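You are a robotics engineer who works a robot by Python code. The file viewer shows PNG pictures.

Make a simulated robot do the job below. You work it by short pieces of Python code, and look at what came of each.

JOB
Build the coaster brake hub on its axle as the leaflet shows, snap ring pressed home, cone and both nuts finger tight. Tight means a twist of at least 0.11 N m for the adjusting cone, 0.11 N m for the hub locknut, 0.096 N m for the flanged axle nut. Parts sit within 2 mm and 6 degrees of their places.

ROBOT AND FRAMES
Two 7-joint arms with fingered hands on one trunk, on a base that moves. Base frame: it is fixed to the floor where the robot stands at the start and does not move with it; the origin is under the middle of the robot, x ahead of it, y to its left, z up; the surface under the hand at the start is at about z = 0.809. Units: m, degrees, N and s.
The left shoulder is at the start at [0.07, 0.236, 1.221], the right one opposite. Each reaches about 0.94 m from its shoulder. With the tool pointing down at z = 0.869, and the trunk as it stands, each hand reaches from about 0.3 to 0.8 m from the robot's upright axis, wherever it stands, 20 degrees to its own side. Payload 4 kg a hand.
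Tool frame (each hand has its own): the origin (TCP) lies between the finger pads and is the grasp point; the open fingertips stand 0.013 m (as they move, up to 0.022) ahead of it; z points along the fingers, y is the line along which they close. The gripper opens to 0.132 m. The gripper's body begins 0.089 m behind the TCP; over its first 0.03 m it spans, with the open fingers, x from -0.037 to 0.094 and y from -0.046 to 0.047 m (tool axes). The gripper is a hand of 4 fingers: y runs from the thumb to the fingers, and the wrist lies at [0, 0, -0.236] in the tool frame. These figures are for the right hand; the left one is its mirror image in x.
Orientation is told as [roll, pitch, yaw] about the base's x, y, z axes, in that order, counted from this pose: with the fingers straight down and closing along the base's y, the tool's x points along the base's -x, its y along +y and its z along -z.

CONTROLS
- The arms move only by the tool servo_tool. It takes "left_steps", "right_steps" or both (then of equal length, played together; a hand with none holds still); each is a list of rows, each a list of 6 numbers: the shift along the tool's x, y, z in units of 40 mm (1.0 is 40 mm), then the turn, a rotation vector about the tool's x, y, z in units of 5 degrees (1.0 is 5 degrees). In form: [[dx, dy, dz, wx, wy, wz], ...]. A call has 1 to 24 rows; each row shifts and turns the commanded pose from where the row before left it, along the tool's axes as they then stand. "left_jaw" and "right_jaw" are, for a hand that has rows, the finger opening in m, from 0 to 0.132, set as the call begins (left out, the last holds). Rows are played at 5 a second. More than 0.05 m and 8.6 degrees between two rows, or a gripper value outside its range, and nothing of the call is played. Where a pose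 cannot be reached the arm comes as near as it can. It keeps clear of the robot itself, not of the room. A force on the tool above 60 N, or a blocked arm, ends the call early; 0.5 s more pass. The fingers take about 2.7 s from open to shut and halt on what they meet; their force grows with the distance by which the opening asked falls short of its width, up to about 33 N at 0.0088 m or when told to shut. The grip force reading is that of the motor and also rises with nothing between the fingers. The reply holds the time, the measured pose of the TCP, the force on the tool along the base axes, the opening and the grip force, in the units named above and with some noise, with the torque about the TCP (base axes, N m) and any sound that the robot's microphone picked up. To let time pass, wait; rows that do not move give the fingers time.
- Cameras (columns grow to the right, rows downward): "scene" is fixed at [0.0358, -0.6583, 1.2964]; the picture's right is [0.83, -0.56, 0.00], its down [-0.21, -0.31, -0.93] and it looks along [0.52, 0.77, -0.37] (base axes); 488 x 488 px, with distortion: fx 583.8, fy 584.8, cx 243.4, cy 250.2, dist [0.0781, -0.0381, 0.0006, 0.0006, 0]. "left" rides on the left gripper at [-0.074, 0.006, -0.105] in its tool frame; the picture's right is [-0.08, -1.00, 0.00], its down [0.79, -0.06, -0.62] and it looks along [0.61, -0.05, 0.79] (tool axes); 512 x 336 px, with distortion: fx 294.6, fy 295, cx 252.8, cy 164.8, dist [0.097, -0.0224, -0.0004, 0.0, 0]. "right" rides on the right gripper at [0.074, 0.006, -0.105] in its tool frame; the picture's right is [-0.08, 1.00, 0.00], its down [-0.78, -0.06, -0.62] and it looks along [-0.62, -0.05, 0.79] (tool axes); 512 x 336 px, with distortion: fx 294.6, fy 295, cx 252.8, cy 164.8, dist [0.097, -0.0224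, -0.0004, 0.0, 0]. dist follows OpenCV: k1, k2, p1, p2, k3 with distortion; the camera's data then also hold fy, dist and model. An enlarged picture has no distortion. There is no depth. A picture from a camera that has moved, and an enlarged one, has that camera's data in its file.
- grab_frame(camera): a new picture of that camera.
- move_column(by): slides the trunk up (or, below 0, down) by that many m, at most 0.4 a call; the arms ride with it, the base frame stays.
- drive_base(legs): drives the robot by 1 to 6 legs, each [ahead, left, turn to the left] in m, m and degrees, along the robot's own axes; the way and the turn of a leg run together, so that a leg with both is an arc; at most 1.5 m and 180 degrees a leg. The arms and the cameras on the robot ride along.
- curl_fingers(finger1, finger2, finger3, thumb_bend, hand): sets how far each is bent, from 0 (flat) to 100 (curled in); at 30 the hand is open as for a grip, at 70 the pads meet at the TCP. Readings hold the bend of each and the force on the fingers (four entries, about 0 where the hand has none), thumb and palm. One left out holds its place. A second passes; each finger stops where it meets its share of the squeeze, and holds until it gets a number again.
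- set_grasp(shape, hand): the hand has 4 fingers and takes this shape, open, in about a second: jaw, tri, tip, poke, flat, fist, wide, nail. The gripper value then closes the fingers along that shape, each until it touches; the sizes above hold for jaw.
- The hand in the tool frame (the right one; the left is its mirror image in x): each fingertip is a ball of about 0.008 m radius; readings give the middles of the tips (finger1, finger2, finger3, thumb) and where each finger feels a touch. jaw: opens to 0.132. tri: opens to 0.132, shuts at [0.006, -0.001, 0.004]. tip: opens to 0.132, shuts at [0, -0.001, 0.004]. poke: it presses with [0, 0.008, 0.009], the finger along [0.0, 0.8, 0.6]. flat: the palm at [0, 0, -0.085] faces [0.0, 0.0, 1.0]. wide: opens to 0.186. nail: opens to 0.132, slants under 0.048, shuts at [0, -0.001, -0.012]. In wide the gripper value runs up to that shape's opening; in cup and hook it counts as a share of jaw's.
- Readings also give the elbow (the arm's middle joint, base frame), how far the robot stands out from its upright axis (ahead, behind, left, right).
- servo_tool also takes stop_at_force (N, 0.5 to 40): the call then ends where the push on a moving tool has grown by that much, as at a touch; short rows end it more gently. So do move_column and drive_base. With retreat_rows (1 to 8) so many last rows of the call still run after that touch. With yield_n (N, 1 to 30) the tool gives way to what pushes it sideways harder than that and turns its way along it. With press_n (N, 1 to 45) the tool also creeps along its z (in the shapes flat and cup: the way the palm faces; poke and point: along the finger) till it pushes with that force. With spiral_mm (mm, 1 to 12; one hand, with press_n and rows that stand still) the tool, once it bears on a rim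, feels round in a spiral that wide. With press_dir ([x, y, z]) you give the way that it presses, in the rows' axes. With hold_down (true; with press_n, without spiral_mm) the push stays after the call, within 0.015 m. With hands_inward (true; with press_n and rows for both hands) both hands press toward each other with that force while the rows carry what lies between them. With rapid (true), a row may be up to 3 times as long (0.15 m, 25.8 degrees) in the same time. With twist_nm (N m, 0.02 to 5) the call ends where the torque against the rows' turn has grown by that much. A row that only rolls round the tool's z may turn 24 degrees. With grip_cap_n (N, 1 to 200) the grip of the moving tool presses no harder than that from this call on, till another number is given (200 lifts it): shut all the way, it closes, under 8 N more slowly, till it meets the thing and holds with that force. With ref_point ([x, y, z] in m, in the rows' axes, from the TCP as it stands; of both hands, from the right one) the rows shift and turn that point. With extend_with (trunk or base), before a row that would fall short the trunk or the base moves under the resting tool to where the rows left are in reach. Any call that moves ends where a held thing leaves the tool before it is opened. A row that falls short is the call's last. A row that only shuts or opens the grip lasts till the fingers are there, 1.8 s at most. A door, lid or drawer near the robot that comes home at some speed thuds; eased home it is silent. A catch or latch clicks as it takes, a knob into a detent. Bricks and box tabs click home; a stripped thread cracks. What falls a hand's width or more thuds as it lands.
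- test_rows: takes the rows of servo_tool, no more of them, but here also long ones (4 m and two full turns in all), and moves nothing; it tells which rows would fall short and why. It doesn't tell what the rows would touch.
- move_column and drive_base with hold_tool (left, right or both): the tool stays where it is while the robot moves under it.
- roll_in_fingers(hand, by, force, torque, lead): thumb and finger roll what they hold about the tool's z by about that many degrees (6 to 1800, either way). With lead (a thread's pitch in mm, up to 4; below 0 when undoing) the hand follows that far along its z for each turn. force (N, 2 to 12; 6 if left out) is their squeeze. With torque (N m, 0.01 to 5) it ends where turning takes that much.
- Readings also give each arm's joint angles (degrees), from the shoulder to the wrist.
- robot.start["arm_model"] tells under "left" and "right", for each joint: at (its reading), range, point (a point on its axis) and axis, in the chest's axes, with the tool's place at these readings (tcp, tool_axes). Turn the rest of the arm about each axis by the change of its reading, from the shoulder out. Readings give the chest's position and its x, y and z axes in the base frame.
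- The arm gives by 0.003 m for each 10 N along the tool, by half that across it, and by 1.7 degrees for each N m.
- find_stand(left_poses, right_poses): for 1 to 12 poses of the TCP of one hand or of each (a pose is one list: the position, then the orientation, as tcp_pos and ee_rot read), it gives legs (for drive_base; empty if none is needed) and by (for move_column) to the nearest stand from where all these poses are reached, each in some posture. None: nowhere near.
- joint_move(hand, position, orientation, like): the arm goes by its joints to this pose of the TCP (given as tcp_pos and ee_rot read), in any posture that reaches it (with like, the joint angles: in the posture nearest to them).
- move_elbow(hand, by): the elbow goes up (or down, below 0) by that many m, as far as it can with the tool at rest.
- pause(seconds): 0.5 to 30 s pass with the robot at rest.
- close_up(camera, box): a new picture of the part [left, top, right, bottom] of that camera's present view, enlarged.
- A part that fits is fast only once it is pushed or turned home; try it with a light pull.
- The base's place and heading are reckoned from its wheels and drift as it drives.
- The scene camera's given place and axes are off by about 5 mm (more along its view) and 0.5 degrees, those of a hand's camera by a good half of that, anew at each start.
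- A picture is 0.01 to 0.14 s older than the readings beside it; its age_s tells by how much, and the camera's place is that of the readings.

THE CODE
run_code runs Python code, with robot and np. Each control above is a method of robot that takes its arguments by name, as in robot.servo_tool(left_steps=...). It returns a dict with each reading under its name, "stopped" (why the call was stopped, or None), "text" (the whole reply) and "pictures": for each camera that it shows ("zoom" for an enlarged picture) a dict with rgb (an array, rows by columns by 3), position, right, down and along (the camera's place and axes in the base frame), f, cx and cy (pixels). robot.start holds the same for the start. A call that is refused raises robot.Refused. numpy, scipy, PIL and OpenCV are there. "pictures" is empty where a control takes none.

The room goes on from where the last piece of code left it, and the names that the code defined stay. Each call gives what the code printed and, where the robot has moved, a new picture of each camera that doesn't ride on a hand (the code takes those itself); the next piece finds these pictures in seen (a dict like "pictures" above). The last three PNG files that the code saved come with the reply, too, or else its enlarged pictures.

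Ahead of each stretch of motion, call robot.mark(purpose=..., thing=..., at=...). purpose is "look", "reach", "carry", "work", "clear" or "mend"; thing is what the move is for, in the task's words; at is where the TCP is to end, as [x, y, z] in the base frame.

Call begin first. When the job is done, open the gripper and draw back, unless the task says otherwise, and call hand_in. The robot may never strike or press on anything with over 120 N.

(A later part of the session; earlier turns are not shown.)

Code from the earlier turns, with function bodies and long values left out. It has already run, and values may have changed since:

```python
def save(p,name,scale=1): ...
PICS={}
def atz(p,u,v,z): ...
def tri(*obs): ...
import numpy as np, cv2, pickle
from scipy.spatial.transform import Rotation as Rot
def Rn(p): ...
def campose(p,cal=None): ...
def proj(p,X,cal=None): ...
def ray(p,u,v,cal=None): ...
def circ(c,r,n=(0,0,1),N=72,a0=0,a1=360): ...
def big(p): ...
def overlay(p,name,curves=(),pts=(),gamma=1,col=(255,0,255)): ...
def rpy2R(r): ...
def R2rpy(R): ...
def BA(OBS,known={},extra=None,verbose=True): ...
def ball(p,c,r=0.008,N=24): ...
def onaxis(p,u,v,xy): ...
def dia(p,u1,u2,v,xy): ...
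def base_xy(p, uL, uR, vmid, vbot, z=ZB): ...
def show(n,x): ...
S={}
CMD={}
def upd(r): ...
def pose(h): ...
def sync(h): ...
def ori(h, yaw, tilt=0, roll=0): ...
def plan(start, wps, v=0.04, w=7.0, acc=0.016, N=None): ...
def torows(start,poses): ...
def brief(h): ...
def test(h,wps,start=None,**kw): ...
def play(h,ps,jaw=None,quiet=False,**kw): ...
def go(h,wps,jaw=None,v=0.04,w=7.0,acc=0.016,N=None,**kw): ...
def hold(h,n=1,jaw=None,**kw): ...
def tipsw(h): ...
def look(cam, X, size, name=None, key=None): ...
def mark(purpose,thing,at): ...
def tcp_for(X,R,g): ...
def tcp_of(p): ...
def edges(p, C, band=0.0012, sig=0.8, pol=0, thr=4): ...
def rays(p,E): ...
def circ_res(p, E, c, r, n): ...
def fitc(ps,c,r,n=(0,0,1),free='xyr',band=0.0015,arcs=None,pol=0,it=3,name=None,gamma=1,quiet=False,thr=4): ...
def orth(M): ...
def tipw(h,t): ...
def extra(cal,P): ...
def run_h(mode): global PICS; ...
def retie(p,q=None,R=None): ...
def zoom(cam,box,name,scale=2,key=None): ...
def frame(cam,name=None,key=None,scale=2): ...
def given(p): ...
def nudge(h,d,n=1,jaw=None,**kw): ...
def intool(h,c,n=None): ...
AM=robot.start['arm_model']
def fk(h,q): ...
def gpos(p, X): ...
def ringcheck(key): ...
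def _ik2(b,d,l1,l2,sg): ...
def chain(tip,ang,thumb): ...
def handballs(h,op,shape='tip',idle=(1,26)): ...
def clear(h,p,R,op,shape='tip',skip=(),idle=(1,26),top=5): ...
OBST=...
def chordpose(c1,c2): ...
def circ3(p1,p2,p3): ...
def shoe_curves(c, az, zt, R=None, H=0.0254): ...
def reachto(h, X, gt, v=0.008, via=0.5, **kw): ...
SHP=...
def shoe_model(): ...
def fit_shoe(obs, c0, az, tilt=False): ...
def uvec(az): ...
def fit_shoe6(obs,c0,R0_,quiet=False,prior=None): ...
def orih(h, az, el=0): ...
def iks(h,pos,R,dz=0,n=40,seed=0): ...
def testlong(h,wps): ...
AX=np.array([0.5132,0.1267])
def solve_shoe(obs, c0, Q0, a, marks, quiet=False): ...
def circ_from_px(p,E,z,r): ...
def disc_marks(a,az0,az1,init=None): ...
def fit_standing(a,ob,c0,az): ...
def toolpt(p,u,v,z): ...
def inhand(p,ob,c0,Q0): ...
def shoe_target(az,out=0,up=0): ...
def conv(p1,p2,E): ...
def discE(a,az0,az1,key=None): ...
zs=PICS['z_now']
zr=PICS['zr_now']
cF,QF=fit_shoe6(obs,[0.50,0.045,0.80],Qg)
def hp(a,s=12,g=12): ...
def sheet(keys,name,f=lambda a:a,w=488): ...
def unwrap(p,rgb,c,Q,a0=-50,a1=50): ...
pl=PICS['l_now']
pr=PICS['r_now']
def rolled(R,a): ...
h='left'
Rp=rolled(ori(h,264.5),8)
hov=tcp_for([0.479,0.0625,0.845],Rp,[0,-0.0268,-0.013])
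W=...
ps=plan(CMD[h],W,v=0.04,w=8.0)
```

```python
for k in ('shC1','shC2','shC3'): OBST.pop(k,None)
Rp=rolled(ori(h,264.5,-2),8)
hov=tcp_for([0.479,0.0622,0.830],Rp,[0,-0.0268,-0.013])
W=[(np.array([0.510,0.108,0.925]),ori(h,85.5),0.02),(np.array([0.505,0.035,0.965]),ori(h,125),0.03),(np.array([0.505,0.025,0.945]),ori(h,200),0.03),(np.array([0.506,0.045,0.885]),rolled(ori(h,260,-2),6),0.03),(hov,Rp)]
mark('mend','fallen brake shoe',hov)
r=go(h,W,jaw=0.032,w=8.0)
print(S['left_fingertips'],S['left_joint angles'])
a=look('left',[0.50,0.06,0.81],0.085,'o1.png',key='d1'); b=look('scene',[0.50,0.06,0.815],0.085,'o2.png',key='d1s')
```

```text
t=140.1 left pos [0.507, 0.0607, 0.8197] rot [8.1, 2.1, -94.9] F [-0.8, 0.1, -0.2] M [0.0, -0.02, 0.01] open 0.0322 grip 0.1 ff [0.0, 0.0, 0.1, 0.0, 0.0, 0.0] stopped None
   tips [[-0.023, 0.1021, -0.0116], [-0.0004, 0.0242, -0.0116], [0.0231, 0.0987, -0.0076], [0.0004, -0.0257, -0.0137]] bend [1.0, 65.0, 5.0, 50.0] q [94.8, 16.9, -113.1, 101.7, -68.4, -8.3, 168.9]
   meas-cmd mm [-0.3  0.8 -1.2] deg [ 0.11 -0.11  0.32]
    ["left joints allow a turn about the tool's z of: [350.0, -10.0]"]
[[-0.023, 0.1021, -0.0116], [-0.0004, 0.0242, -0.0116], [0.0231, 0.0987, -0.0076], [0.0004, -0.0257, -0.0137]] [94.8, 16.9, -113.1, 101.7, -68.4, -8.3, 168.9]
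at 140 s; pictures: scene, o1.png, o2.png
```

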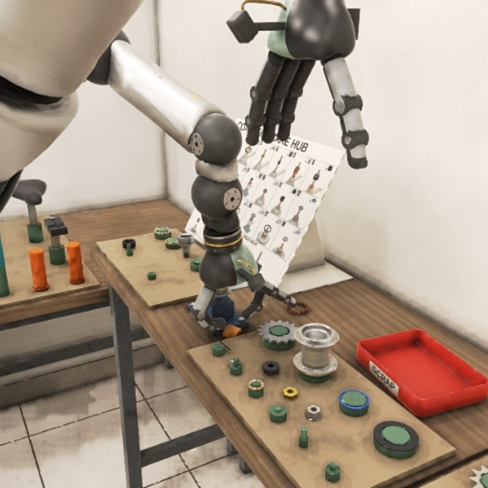

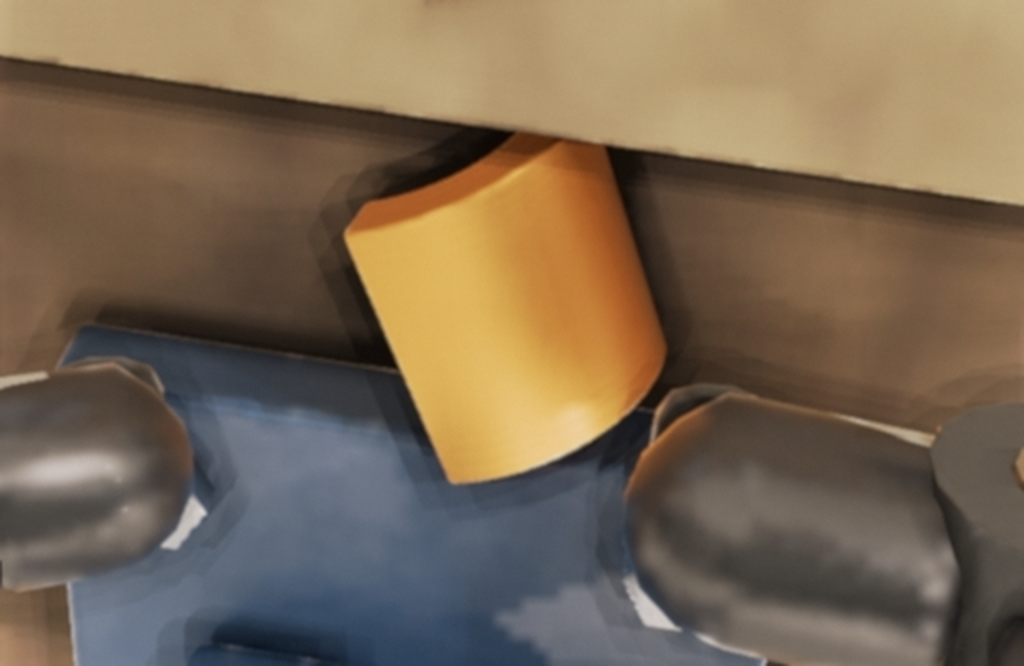

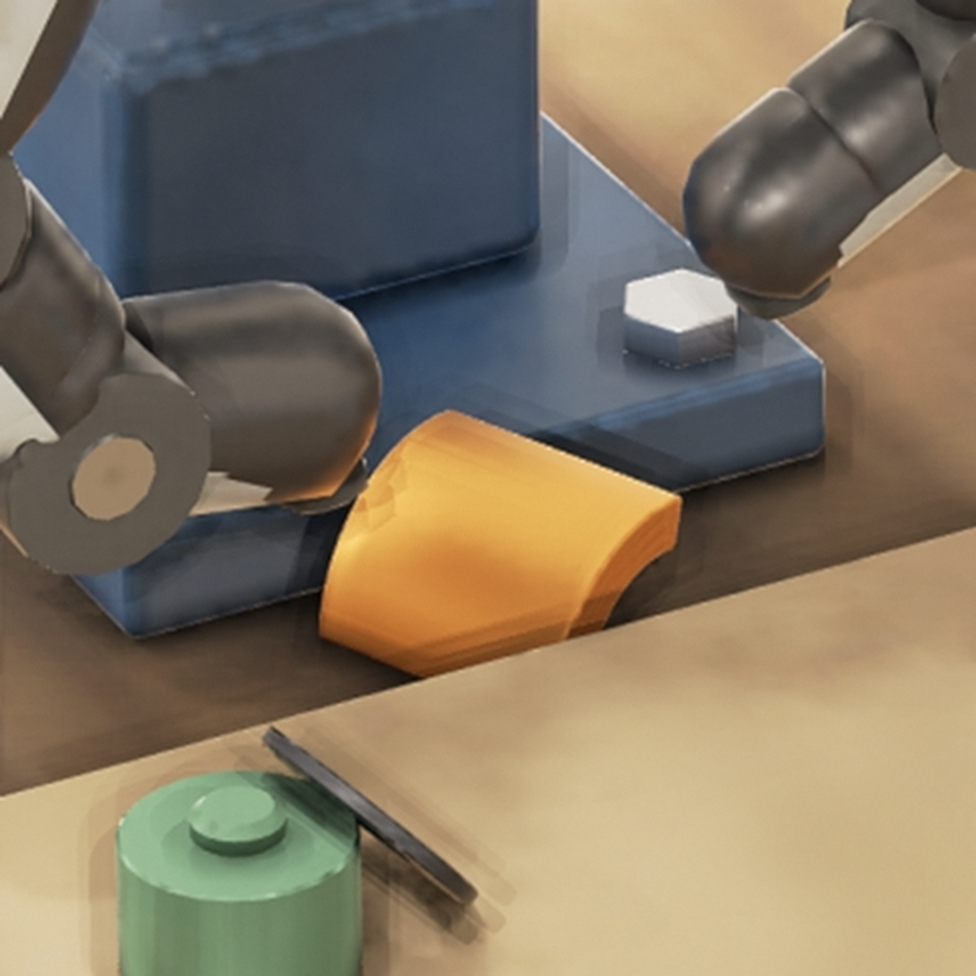

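```python
a=PICS['d1'];b=PICS['d1s']
obs=[(a,'oR',345,237),(a,'oRb',452,484),(a,'oLb',667,350),(a,'iR',366,203),(b,'oRb',448,410),(b,'oR',682,496),(b,'oLb',320,634),(b,'iR',677,546)]
cF,QF,e=solve_shoe(obs,cF,QF,a,[((85,325),np.array([0.5409,0.0682,0.800]))][:0])
print(e)
print('thumb',tri((a,737,510),(b,281,386)),'finger',tri((a,100,465),(b,768,210)))
print(tipsw(h))
print('plate bottom edge',atz(a,85,325,0.80),atz(a,400,372,0.80),'scene',atz(b,135,638,0.80),atz(b,822,452,0.8))
print('board edge',atz(a,0,57,0.81),atz(a,1023,205,0.81),atz(b,0,797,0.81),atz(b,975,527,0.81))
for k in SHP: print(k,(cF+QF@SHP[k]).round(4))
```

```text
centre [0.5053 0.0413 0.8057] az 199.2 top [ 0.33  -0.944 -0.   ] hand err [-4.  -5.5  3.5] res 0.23
[-0.004  -0.0055  0.0035]
thumb (array([0.4773, 0.0557, 0.8339]), [0.7, 0.7]) finger (array([0.5233, 0.0508, 0.8395]), [0.1, 0.1])
[[0.604  0.0284 0.8447]
 [0.5292 0.0579 0.8346]
 [0.6052 0.0747 0.842 ]
 [0.4797 0.0631 0.8297]]
plate bottom edge [0.5396 0.0666 0.8   ] [0.5084 0.0694 0.8   ] scene [0.4747 0.0777 0.8   ] [0.543  0.0708 0.8   ]
board edge [0.5383 0.034  0.81  ] [0.4571 0.0418 0.81  ] [0.4432 0.0472 0.81  ] [0.5365 0.0379 0.81  ]
oL [0.4916 0.0366 0.806 ]
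oR [0.5088 0.0426 0.8197]
iL [0.4956 0.038  0.8059]
iR [0.5078 0.0422 0.8155]
oLb [0.4832 0.0605 0.806 ]
oRb [0.5005 0.0666 0.8197]
iLb [0.4873 0.062  0.8059]
iRb [0.4994 0.0662 0.8155]
om [0.4971 0.0385 0.8173]
omb [0.4887 0.0625 0.8173]
at 140 s; pictures: none, as the robot has not moved
```

```python
obs0=[(zs,'oRb',428,304),(zs,'oLb',263,588),(zs,'oR',720,412),(zs,'iR',715,475),(zr,'oRb',583,338),(zr,'oR',268,464),(zr,'iR',244,432),(zr,'oLb',497,82)]
cF,QF,e=solve_shoe(obs+obs0,np.array([0.5108,0.0496,0.7999]),QF,a,[])
print('thumb',tri((a,737,510),(b,281,386)),'finger',tri((a,100,465),(b,768,210)))
print(tipsw(h)+e)
print('plate bottom edge',atz(a,85,325,0.80),atz(a,400,372,0.80),'scene',atz(b,135,638,0.80),atz(b,822,452,0.8))
print('board edge',atz(a,0,57,0.81),atz(a,1023,205,0.81),atz(b,0,797,0.81),atz(b,975,527,0.81))
for k in SHP: print(k,(cF+QF@SHP[k]).round(4))
```

```text
centre [0.5109 0.0497 0.7999] az 199.4 top [ 0.326 -0.945 -0.004] hand err [ 1.7  2.8 -2.1] res 0.69
thumb (array([0.4828, 0.0645, 0.828 ]), [0.9, 0.9]) finger (array([0.5288, 0.0587, 0.8344]), [0.1, 0.1])
[[0.6057 0.0312 0.8426]
 [0.5308 0.0607 0.8325]
 [0.6069 0.0775 0.8399]
 [0.4814 0.0659 0.8275]]
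plate bottom edge [0.5428 0.0709 0.8   ] [0.513  0.0736 0.8   ] scene [0.4747 0.0777 0.8   ] [0.543  0.0708 0.8   ]
board edge [0.5414 0.0396 0.81  ] [0.4642 0.047  0.81  ] [0.4432 0.0472 0.81  ] [0.5365 0.0379 0.81  ]
oL [0.4972 0.045  0.8001]
oR [0.5145 0.0509 0.8139]
iL [0.5013 0.0464 0.8   ]
iR [0.5134 0.0505 0.8097]
oLb [0.4889 0.069  0.8002]
oRb [0.5062 0.0749 0.814 ]
iLb [0.493  0.0704 0.8001]
iRb [0.5052 0.0745 0.8098]
om [0.5027 0.0468 0.8114]
omb [0.4944 0.0708 0.8115]
at 140 s; pictures: none, as the robot has not moved
```

```python
p,R=CMD[h]
p1=p+[-0.0018,-0.0022,-0.006]; p2=p+[-0.0018,-0.0022,-0.0160]; p3=p2+0.0145*uvec(-9)
mark('mend','fallen brake shoe',p3)
r=go(h,[(p1,R,0.002),(p2,R,0.002),(p3,R)],v=0.004,stop_at_force=3.0)
a=look('left',[0.51,0.06,0.805],0.085,'o1.png',key='d2'); b=look('scene',[0.51,0.06,0.81],0.085,'o2.png',key='d2s')
```

```text
t=142.0 left pos [0.5211, 0.0541, 0.8042] rot [8.0, 2.1, -94.9] F [-1.1, -0.4, -0.1] M [0.01, -0.03, 0.0] open 0.032 grip 0.1 ff [0.1, 0.0, 0.0, 0.1, 0.1, 0.0] stopped None
   tips [[-0.023, 0.1021, -0.0116], [-0.0004, 0.0242, -0.0116], [0.0237, 0.1002, -0.0094], [0.0004, -0.0257, -0.0137]] bend [1.0, 65.0, 3.0, 50.0] q [92.9, 15.3, -113.6, 97.1, -67.1, -8.5, 166.2]
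   meas-cmd mm [ 1.3 -1.4 -0.7] deg [ 0.12 -0.01  0.32]
    ["left joints allow a turn about the tool's z of: [350.0, -10.0]"]
at 142 s; pictures: scene, o1.png, o2.png
```

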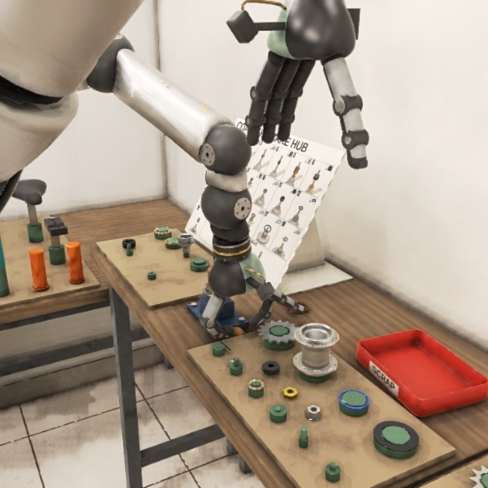

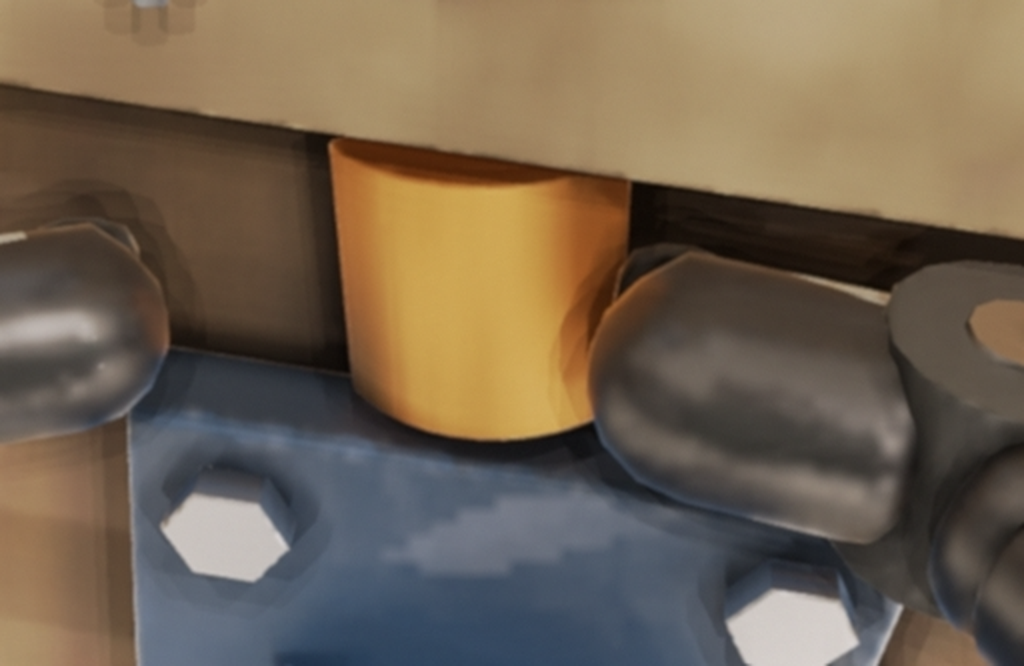

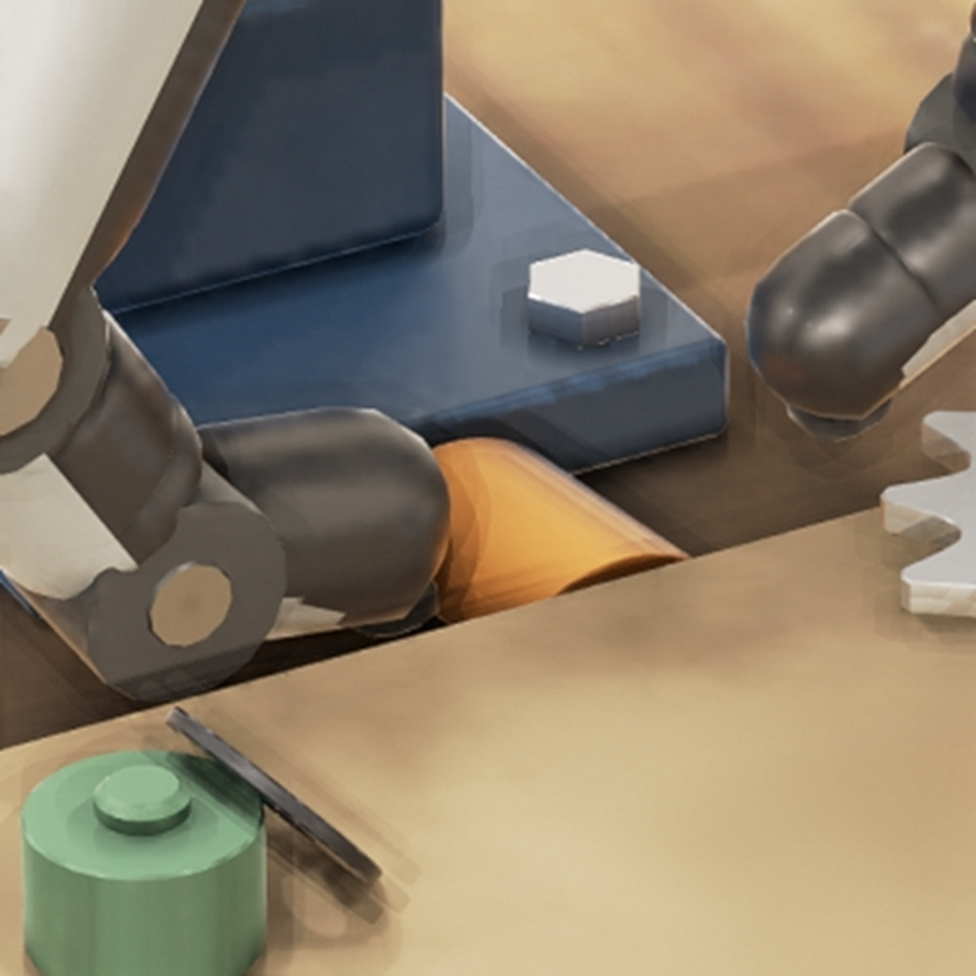

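```python
a=PICS['d2'];b=PICS['d2s']
print('plate bottom edge',atz(a,170,347,0.80),atz(a,345,374,0.80),'board',atz(a,0,85,0.81),atz(a,1023,237,0.81))
print('bolts',atz(a,226,535,0.8135),atz(a,792,632,0.8135), 'scene',atz(b,585,280,0.8135))
zt=0.800
pts={k:atz(a,u,v,z) for k,u,v,z in [('oR',330,141,zt+.00265),('oRb',355,392,zt+.00265),('L1',632,183,zt+.00265),('L2',628,250,zt+.00265),('crownN',487,186,zt+.0082),('crownF',490,441,zt+.0082)]}
for k,v in pts.items(): print(k,v.round(4))
d=pts['oRb']-pts['oR']; print(np.linalg.norm(d),np.degrees(np.arctan2(d[1],d[0])))
print(tipsw(h)); print(pose(h)[0],CMD[h][0])
c=look('scene',[0.63,0.06,0.81],0.10,'o1.png')
```

```text
plate bottom edge [0.5419 0.069  0.8   ] [0.5257 0.0705 0.8   ] board [0.5485 0.0363 0.81  ] [0.4739 0.0434 0.81  ]
bolts [0.5343 0.0787 0.8135] [0.4845 0.084  0.8135] scene [0.5347 0.0812 0.8135]
oR [0.5254 0.044  0.8027]
oRb [0.5243 0.0702 0.8027]
L1 [0.5016 0.046  0.8027]
L2 [0.5014 0.0524 0.8027]
crownN [0.5124 0.0435 0.8082]
crownF [0.5116 0.0695 0.8082]
0.02626234230262022 92.41984168302331
[[0.6182 0.0218 0.829 ]
 [0.5433 0.0513 0.819 ]
 [0.6206 0.0685 0.8283]
 [0.4938 0.0565 0.8142]]
[0.5211 0.0541 0.8042] [0.5198 0.0555 0.8049]
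at 142 s; pictures: o1.png
```

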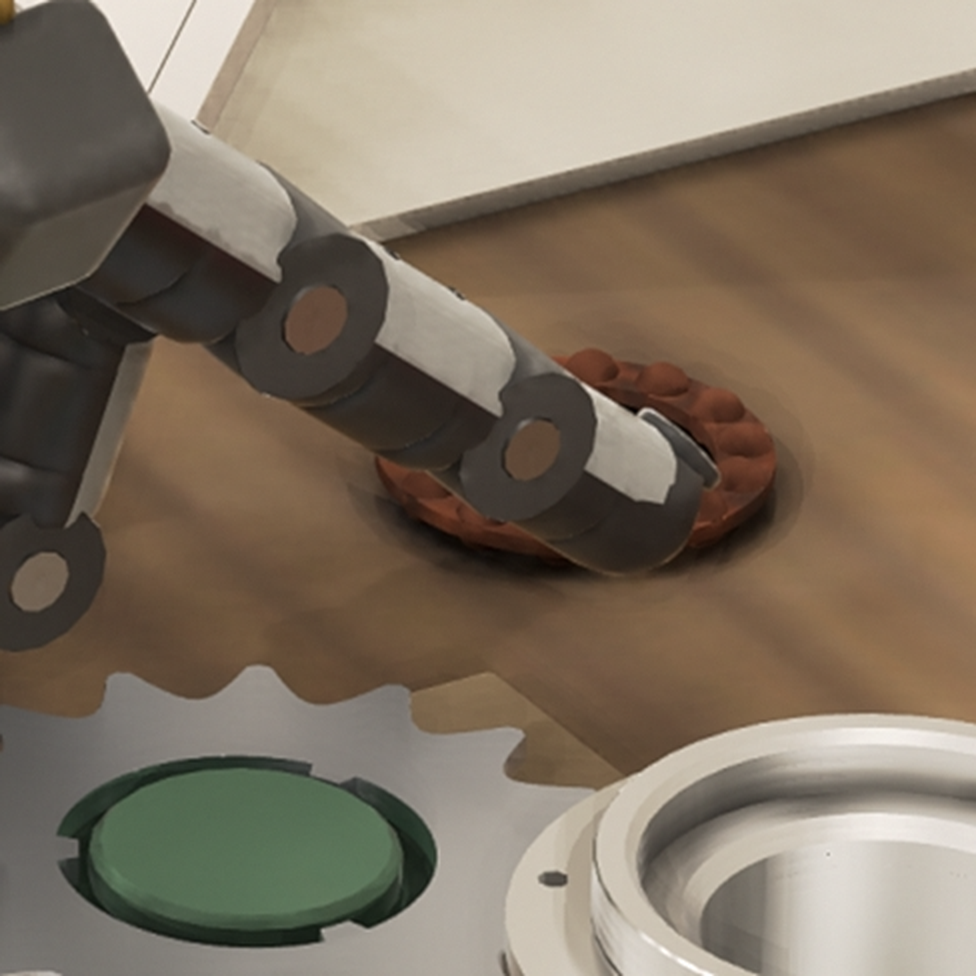

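```python
Rk=rolled(ori(h,272.5,-0.5),1.5)
pr_,_=pose(h); pc,_=CMD[h]
tgt=pc+(np.array([0.5142,0.0538,0.8022])-pr_)
mark('mend','fallen brake shoe',tgt)
go(h,[(tgt,Rk)],v=0.004,w=3.0,stop_at_force=4.0)
a=look('left',[0.513,0.055,0.805],0.085,'o1.png',key='d3')
r=hold(h,4,press_n=3)
a=look('left',[0.513,0.055,0.805],0.085,'o2.png',key='d4'); b=look('scene',[0.51,0.06,0.81],0.085,'o3.png',key='d4s')
```

```text
t=143.2 left pos [0.5142, 0.0555, 0.8025] rot [1.7, 0.8, -87.3] F [-0.1, 0.6, -0.4] M [-0.01, -0.01, -0.02] open 0.032 grip 0.0 ff [0.0, 0.0, 0.0, 0.0, 0.1, 0.0] stopped None
   tips [[-0.023, 0.1021, -0.0116], [-0.0004, 0.0242, -0.0116], [0.0225, 0.1025, -0.0115], [0.0004, -0.0257, -0.0137]] bend [1.0, 65.0, 1.0, 50.0] q [91.3, 15.3, -111.3, 92.5, -69.4, -1.6, 169.7]
   meas-cmd mm [ 1.3  0.3 -0.4] deg [ 0.31 -0.19  0.18]
    ["left joints allow a turn about the tool's z of: [360.0, -10.0]"]
t=144.3 left pos [0.5138, 0.0557, 0.7992] rot [1.6, 0.8, -87.5] F [-0.2, 0.9, 1.1] M [0.0, 0.03, -0.06] open 0.032 grip 0.0 ff [0.0, 0.0, 0.0, 0.0, 1.3, 0.1] stopped None
   tips [[-0.023, 0.1021, -0.0116], [-0.0004, 0.0242, -0.0116], [0.0225, 0.1025, -0.0115], [0.0004, -0.0257, -0.0137]] bend [1.0, 65.0, 1.0, 50.0] q [91.0, 15.2, -111.5, 92.1, -69.1, -1.8, 169.3]
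   meas-cmd mm [0. 0. 0.] deg [0. 0. 0.]
    ["left joints allow a turn about the tool's z of: [360.0, -10.0]"]
at 144 s; pictures: scene, o1.png, o2.png, o3.png
```

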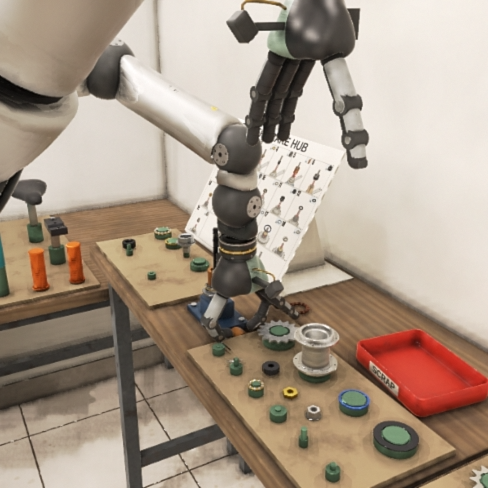

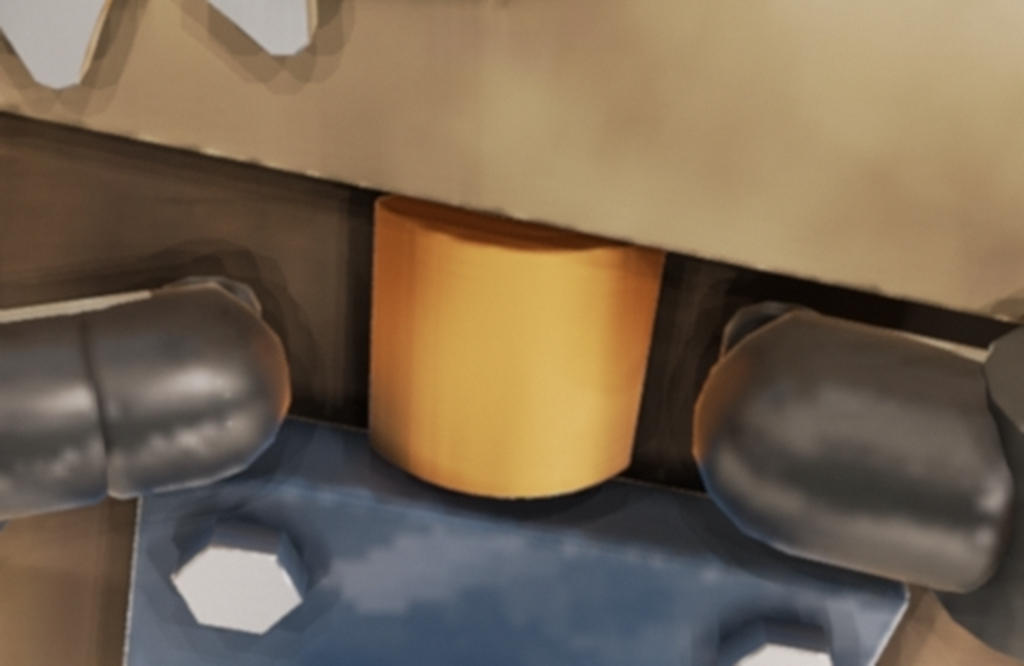

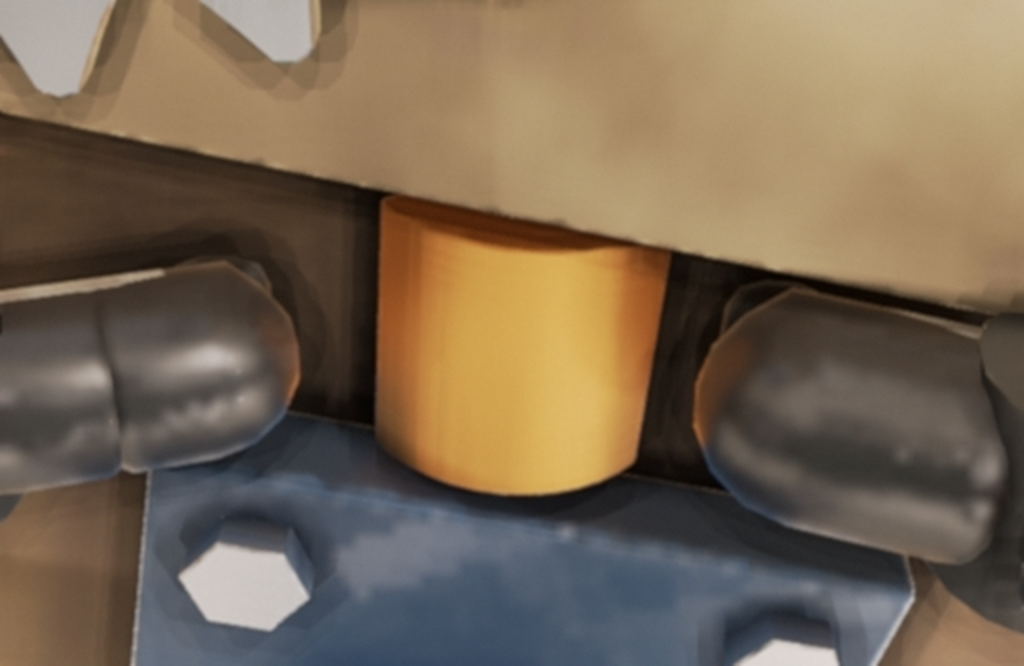

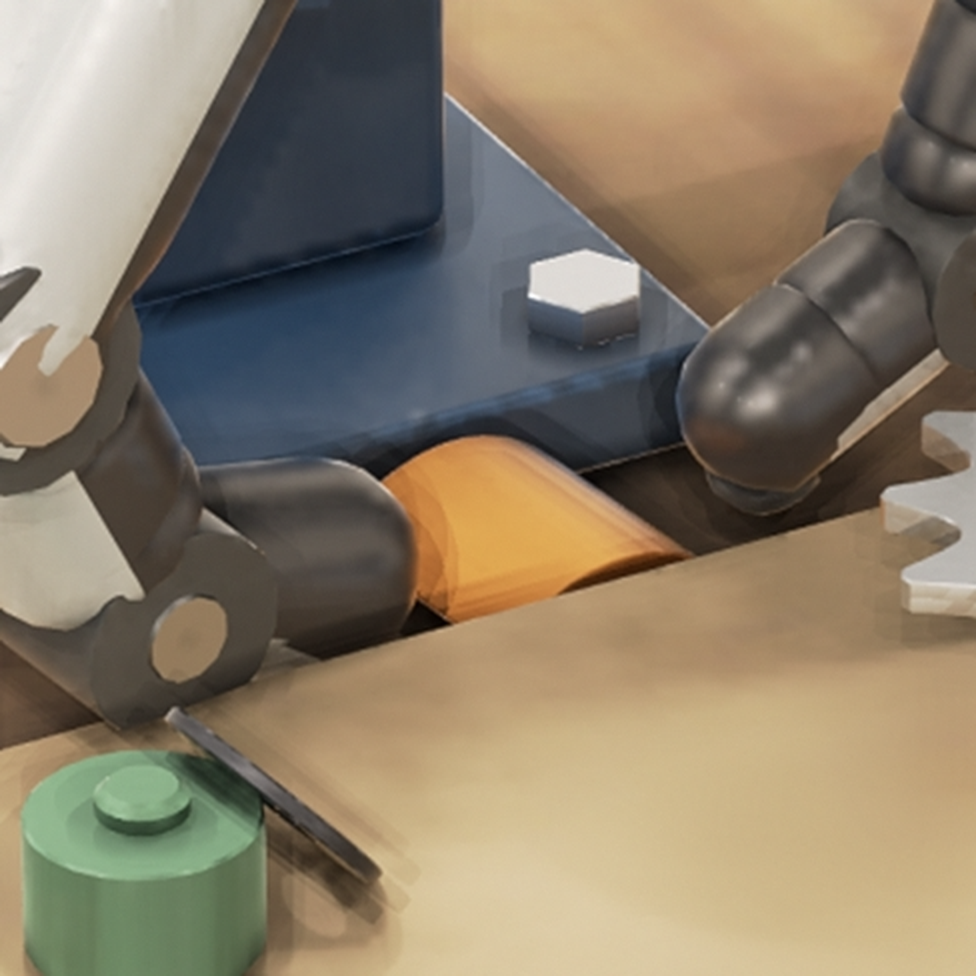

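```python
print(r.get('left_touch'), [l for l in r['text'].split('\n') if 'touch' in l])
a=PICS['d4'];b=PICS['d4s']
Qf=np.array([[0,0,1],[-np.cos(np.radians(2)),-np.sin(np.radians(2)),0],[np.sin(np.radians(2)),-np.cos(np.radians(2)),0]]).T
cc,QQ=fit_shoe6([(a,'oR',381,199),(a,'oRb',376,440),(a,'oLb',636,463),(a,'om',524,251),(a,'omb',507,495)],[0.513,0.042,0.797],Qf,prior=np.array([0,0,0,1,1,0]))
for k in ('oR','oRb','oLb','iR'): print(k,intool(h,cc+QQ@SHP[k]).round(4))
overlay(a,'o1.png',[cc+m@QQ.T for m in shoe_model()])
```

```text
[None, None, None, [-0.0081, -0.0468, -0.011]] ['left_touch: [-, -, -, [-0.0081, -0.0468, -0.011]]']
centre [0.5131 0.0428 0.7963] u [0.001 0.001 1.   ] top [ 0.05  -0.999  0.001] res 0.22
oR [-0.0127  0.0103 -0.006 ]
oRb [ 0.0127  0.0102 -0.0056]
oLb [ 0.0126 -0.0127 -0.0062]
iR [-0.0127  0.0069 -0.0034]
at 144 s; pictures: o1.png
```

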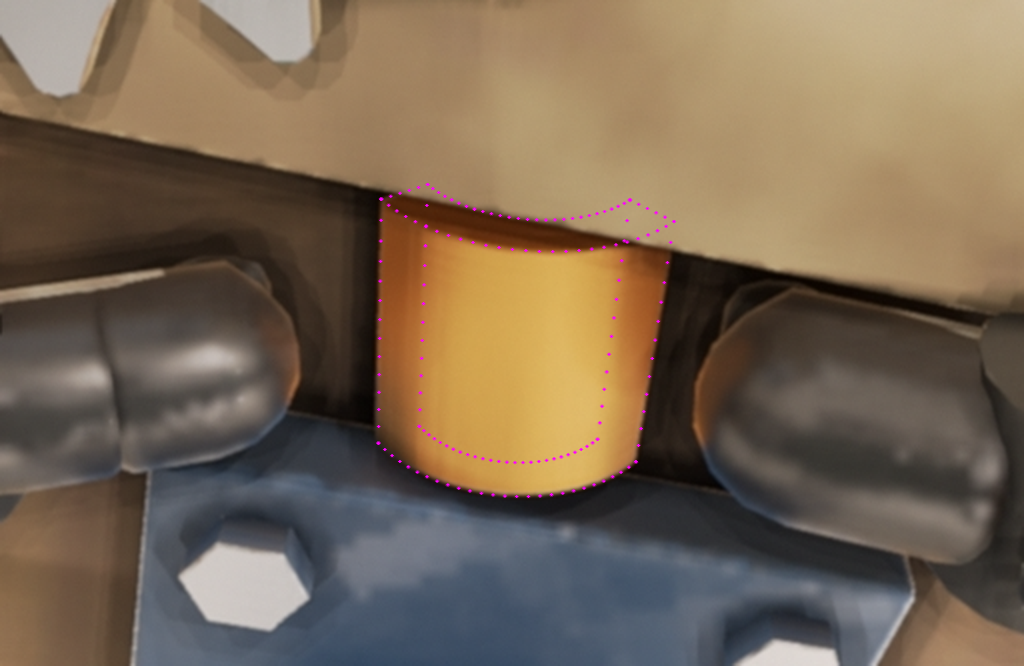

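```python
p,R=CMD[h]
r=play(h,[(p+[0,0.0008,0],R)]*5,jaw=0.0,press_n=2.5,grip_cap_n=4)
print(r.get('left_touch'))
a=look('left',[0.513,0.055,0.805],0.085,'o1.png',key='d5')
if 0.017<S['left_opening']<0.027:
    p,R=CMD[h]
    r=play(h,[(p+[0,0,0.004],R),(p+[0,0,0.011],R),(p+[0.001,-0.001,0.019],R)])
    a=look('left',[0.513,0.055,0.824],0.085,'o2.png',key='d6'); b=look('scene',[0.51,0.06,0.82],0.085,'o3.png',key='d6s')
```

```text
t=146.6 left pos [0.514, 0.0552, 0.7988] rot [2.1, 0.7, -87.1] F [0.9, 0.3, 2.8] M [-0.03, -0.27, 0.19] open 0.0148 grip 3.9 ff [2.9, 4.5, 1.6, 0.0, 4.6, 0.1] stopped None
   tips [[-0.0227, 0.094, -0.0051], [-0.0002, 0.0132, -0.0116], [0.023, 0.093, -0.0042], [0.0007, -0.0194, -0.0136]] bend [10.0, 72.0, 11.0, 53.0] q [90.9, 15.4, -111.5, 92.5, -69.0, -2.4, 169.8]
   meas-cmd mm [0. 0. 0.] deg [0. 0. 0.]
    ["left joints allow a turn about the tool's z of: [360.0, -10.0]"]
[[-0.027, 0.0925, -0.0045], [0.0014, 0.0087, -0.0047], [0.0229, 0.0928, 0.0008], [0.0002, -0.0137, -0.0043]]
at 147 s; pictures: scene, o1.png
```

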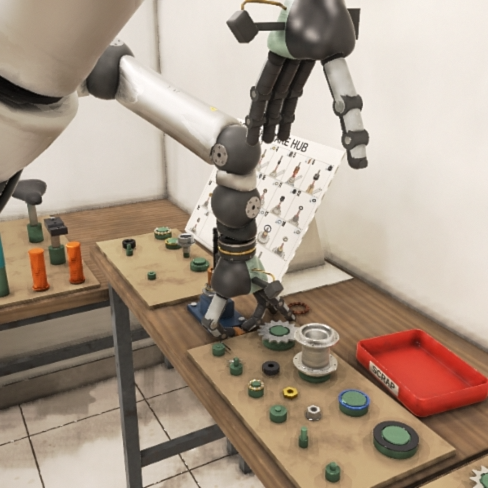

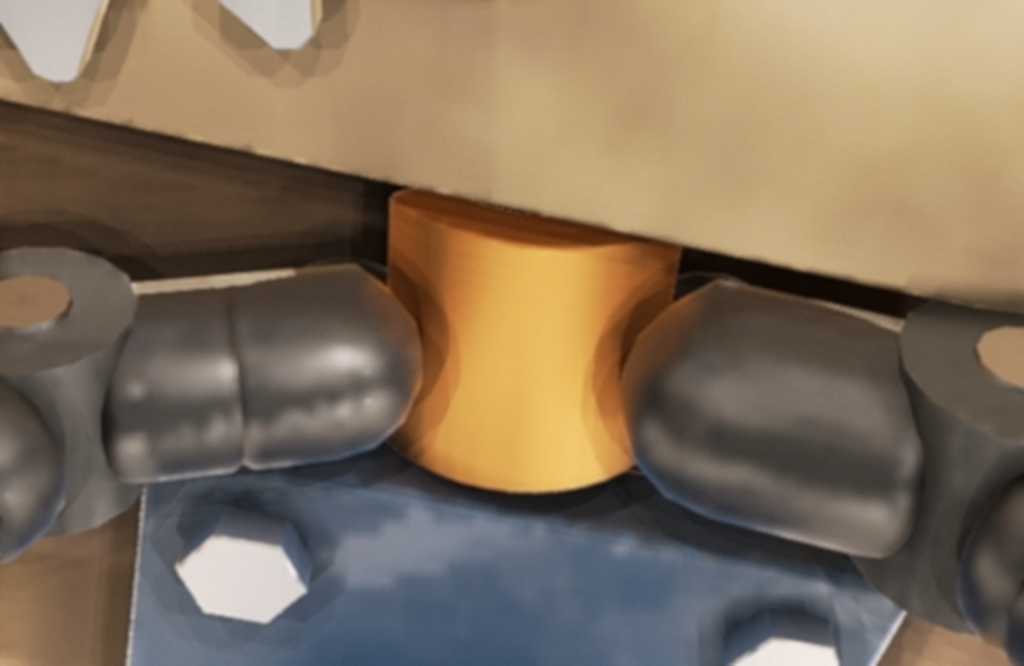

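```python
p,R=CMD[h]
r=play(h,[(p+[0,0,0.004],R),(p+[0,0,0.011],R),(p+[0.001,-0.001,0.019],R)])
a=look('left',[0.513,0.055,0.824],0.085,'o2.png',key='d6'); b=look('scene',[0.51,0.06,0.82],0.085,'o3.png',key='d6s')
pr=PICS['r_now']
print('far edge',atz(pr,600,375,0.801),atz(pr,780,380,0.801),'tray',atz(pr,596,205,0.82),atz(pr,571,332,0.82),'board',atz(pr,765,186,0.81),atz(pr,600,184,0.81))
```

```text
t=147.7 left pos [0.5139, 0.0531, 0.8157] rot [1.6, 0.7, -87.3] F [0.4, 0.0, 0.0] M [0.0, -0.03, -0.01] open 0.0143 grip 2.4 ff [0.0, 4.6, 0.0, 0.0, 4.6, 0.0] stopped None
   tips [[-0.0225, 0.0887, -0.0014], [0.0, 0.0137, -0.0106], [0.0227, 0.0875, -0.0007], [0.0007, -0.0194, -0.0136]] bend [14.0, 72.0, 17.0, 53.0] q [92.3, 15.8, -110.1, 93.4, -70.7, -0.9, 170.1]
   meas-cmd mm [-1.1 -1.1 -2.1] deg [-0.02  0.5  -0.19]
    ["left joints allow a turn about the tool's z of: [360.0, 0.0]"]
far edge [ 0.8205 -0.0936  0.801 ] [0.8411 0.0968 0.801 ] tray [ 0.6104 -0.1044  0.82  ] [ 0.7439 -0.1259  0.82  ] board [0.6105 0.0344 0.81  ] [ 0.5967 -0.1003  0.81  ]
at 148 s; pictures: scene, o2.png, o3.png
```

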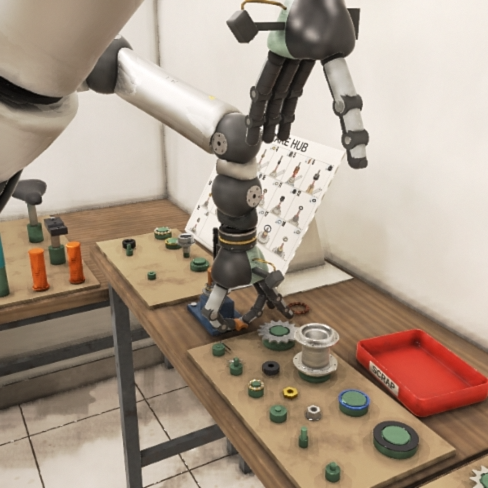

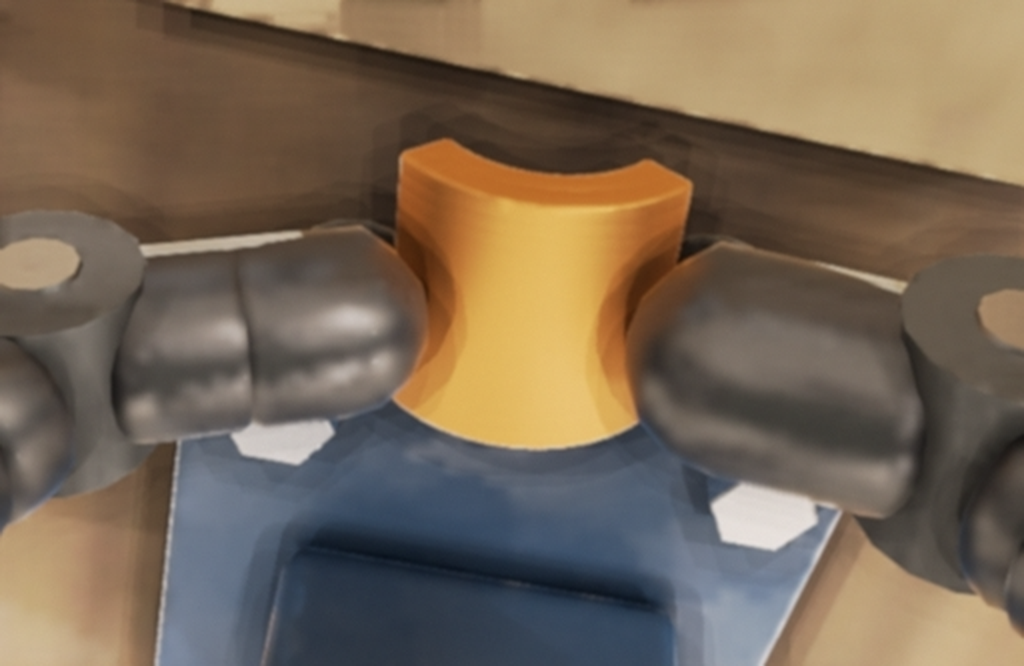

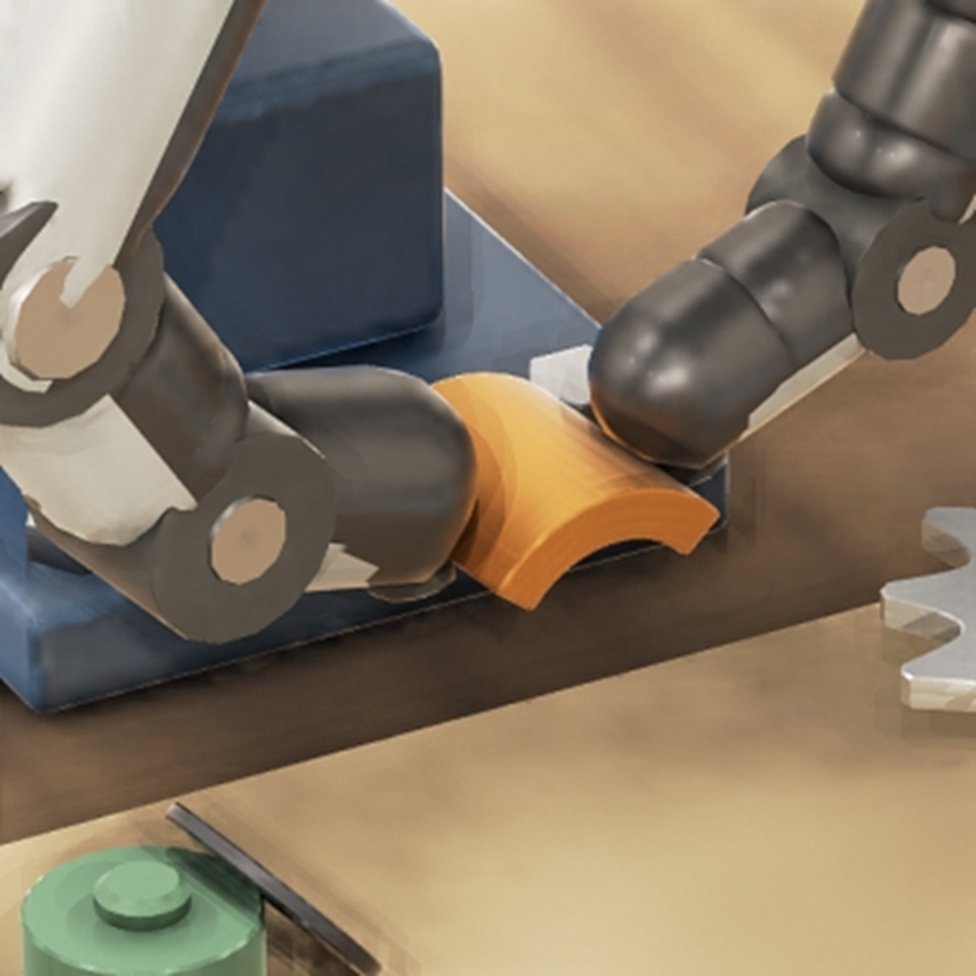

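```python
sync('right')
XS=np.array([0.672,-0.025,0.798])
Rr=rolled(ori('right',-95.5,-10),2)
Rl=orih('right',264.5,10)
print(np.degrees(Rot.from_matrix(Rl@ori('right',-95.5,80).T).as_rotvec()))
PL=np.r_[AX,0.889]+uvec(264.5)*0.004
Wr=[(np.array([0.60,-0.11,1.00]),ori('right',-55,-5)),(XS+[0,0,0.03],Rr),(XS,Rr),(XS+[0,0,0.06],Rr),(np.array([0.60,0.02,0.93]),ori('right',-95.5,40)),(PL+uvec(264.5)*0.035+[0,0,0.02],orih('right',264.5,12)),(PL,Rl)]
testlong('right',Wr)
sols=iks('right',PL,Rl,n=15); print(sols)
def joints(h,q):
    m=AM[h]; pts=[np.array(x) for x in m['point']]; axs=[np.array(x)/np.linalg.norm(x) for x in m['axis']]
    for i in range(6,-1,-1):
        Q=Rot.from_rotvec(axs[i]*np.radians(q[i]-m['at'][i])).as_matrix(); o=pts[i]
        for j in range(i+1,7): pts[j]=o+Q@(pts[j]-o); axs[j]=Q@axs[j]
    return np.array(pts)+[0.004,0,1.22],np.array(axs)
for q,m_ in sols[:3]:
    pts,axs=joints('right',q); print(pts[3:].round(3).tolist(),axs[4:6].round(2).tolist())
```

```text
[ 0. -0. -0.]
right hand would fall short: row 2, 3, 4, 7 (row 2: the arm would meet the other arm; short by 0.034 m and 7.0 degrees; the last pose is in reach with the trunk moved by 0.05 m; with extend_with the robot looks for a place from which the rows are in reach)
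right fingertips at the last pose, as now bent (base frame): [[0.588, 0.125, 0.912], [0.587, 0.121, 0.89], [0.587, 0.117, 0.867], [0.439, 0.135, 0.889]]
[([43.0, 32.0, -68.0, 93.0, -24.0, 18.0, 133.0], 39.0), ([30.0, 24.0, -45.0, 91.0, -45.0, 11.0, 121.0], 39.0)]
[[0.291, -0.395, 1.003], [0.472, -0.182, 0.964], [0.496, -0.114, 0.934], [0.502, -0.06, 0.924]] [[0.61, -0.49, -0.62], [0.73, 0.04, 0.68]]
[[0.253, -0.357, 0.95], [0.478, -0.186, 0.959], [0.493, -0.114, 0.932], [0.499, -0.06, 0.922]] [[0.47, -0.4, -0.79], [0.86, 0.0, 0.51]]
at 148 s; pictures: scene
```

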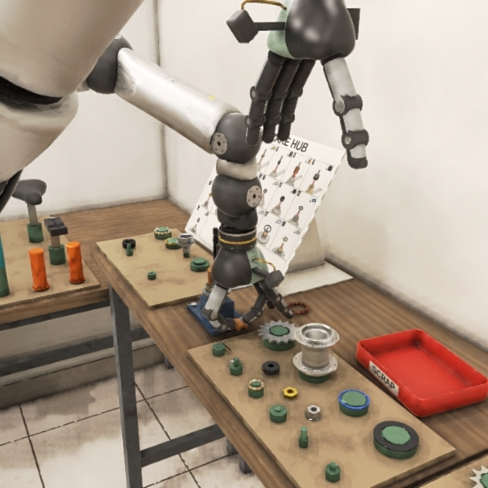

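```python
h='left'
Rk=rolled(ori(h,264.5),5)
p,R=CMD[h]
end=np.array([0.672,-0.025,0.8015])
mark('mend','fallen brake shoe',end)
W=[(p+[0.012,-0.003,0.035],R,0.015),(np.array([0.60,0.02,0.872]),rolled(ori(h,268),4),0.04),(end+[-0.004,0.002,0.045],Rk,0.02),(end+[0,0,0.010],Rk)]
test(h,W)
go(h,W,v=0.03)
r=go(h,[(end,Rk)],v=0.003,stop_at_force=6)
print(r.get('left_touch'))
a=look('left',end+[0,0,0.004],0.085,'o2.png',key='d7'); b=look('scene',end+[0,0,0.01],0.12,'o3.png',key='d7s')
```

```text
every row is in reach
left fingertips at the last pose, as now bent (base frame): [[0.758, -0.057, 0.817], [0.685, -0.026, 0.82], [0.76, -0.011, 0.817], [0.651, -0.023, 0.82]]
t=151.1 left pos [0.6729, -0.0229, 0.8101] rot [4.7, -0.4, -95.6] F [0.4, -0.5, -0.4] M [-0.02, -0.01, -0.02] open 0.0136 grip 3.0 ff [0.1, 3.3, 0.1, 0.1, 3.3, 0.0] stopped None
   tips [[-0.0225, 0.095, -0.0048], [0.0005, 0.0131, -0.011], [0.0228, 0.0902, -0.0031], [-0.0002, -0.0197, -0.0121]] bend [9.0, 72.0, 15.0, 53.0] q [88.4, -14.5, -124.4, 32.1, -64.9, 23.9, 138.4]
   meas-cmd mm [ 0.9  2.1 -1.4] deg [-0.37  0.34 -0.1 ]
    ["left joints allow a turn about the tool's z of: [330.0, -40.0]"]
t=152.3 left pos [0.6718, -0.0251, 0.7996] rot [4.7, -0.3, -95.6] F [-0.6, -0.1, 2.1] M [-0.05, 0.06, 0.0] open 0.014 grip 2.7 ff [0.0, 4.5, 0.0, 0.0, 6.5, 0.0] stopped None
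   tips [[-0.023, 0.0928, -0.0039], [0.0002, 0.0142, -0.0105], [0.0235, 0.0906, -0.0023], [-0.0001, -0.0196, -0.0128]] bend [10.0, 72.0, 14.0, 53.0] q [86.8, -15.7, -125.9, 29.5, -64.1, 24.8, 138.0]
   meas-cmd mm [-0.2 -0.1 -1.9] deg [-0.27  0.33 -0.1 ]
    ["left joints allow a turn about the tool's z of: [330.0, -40.0]"]
[None, [-0.0004, 0.0093, -0.004], None, [-0.002, -0.0128, -0.0054]]
at 152 s; pictures: scene, o2.png, o3.png
```

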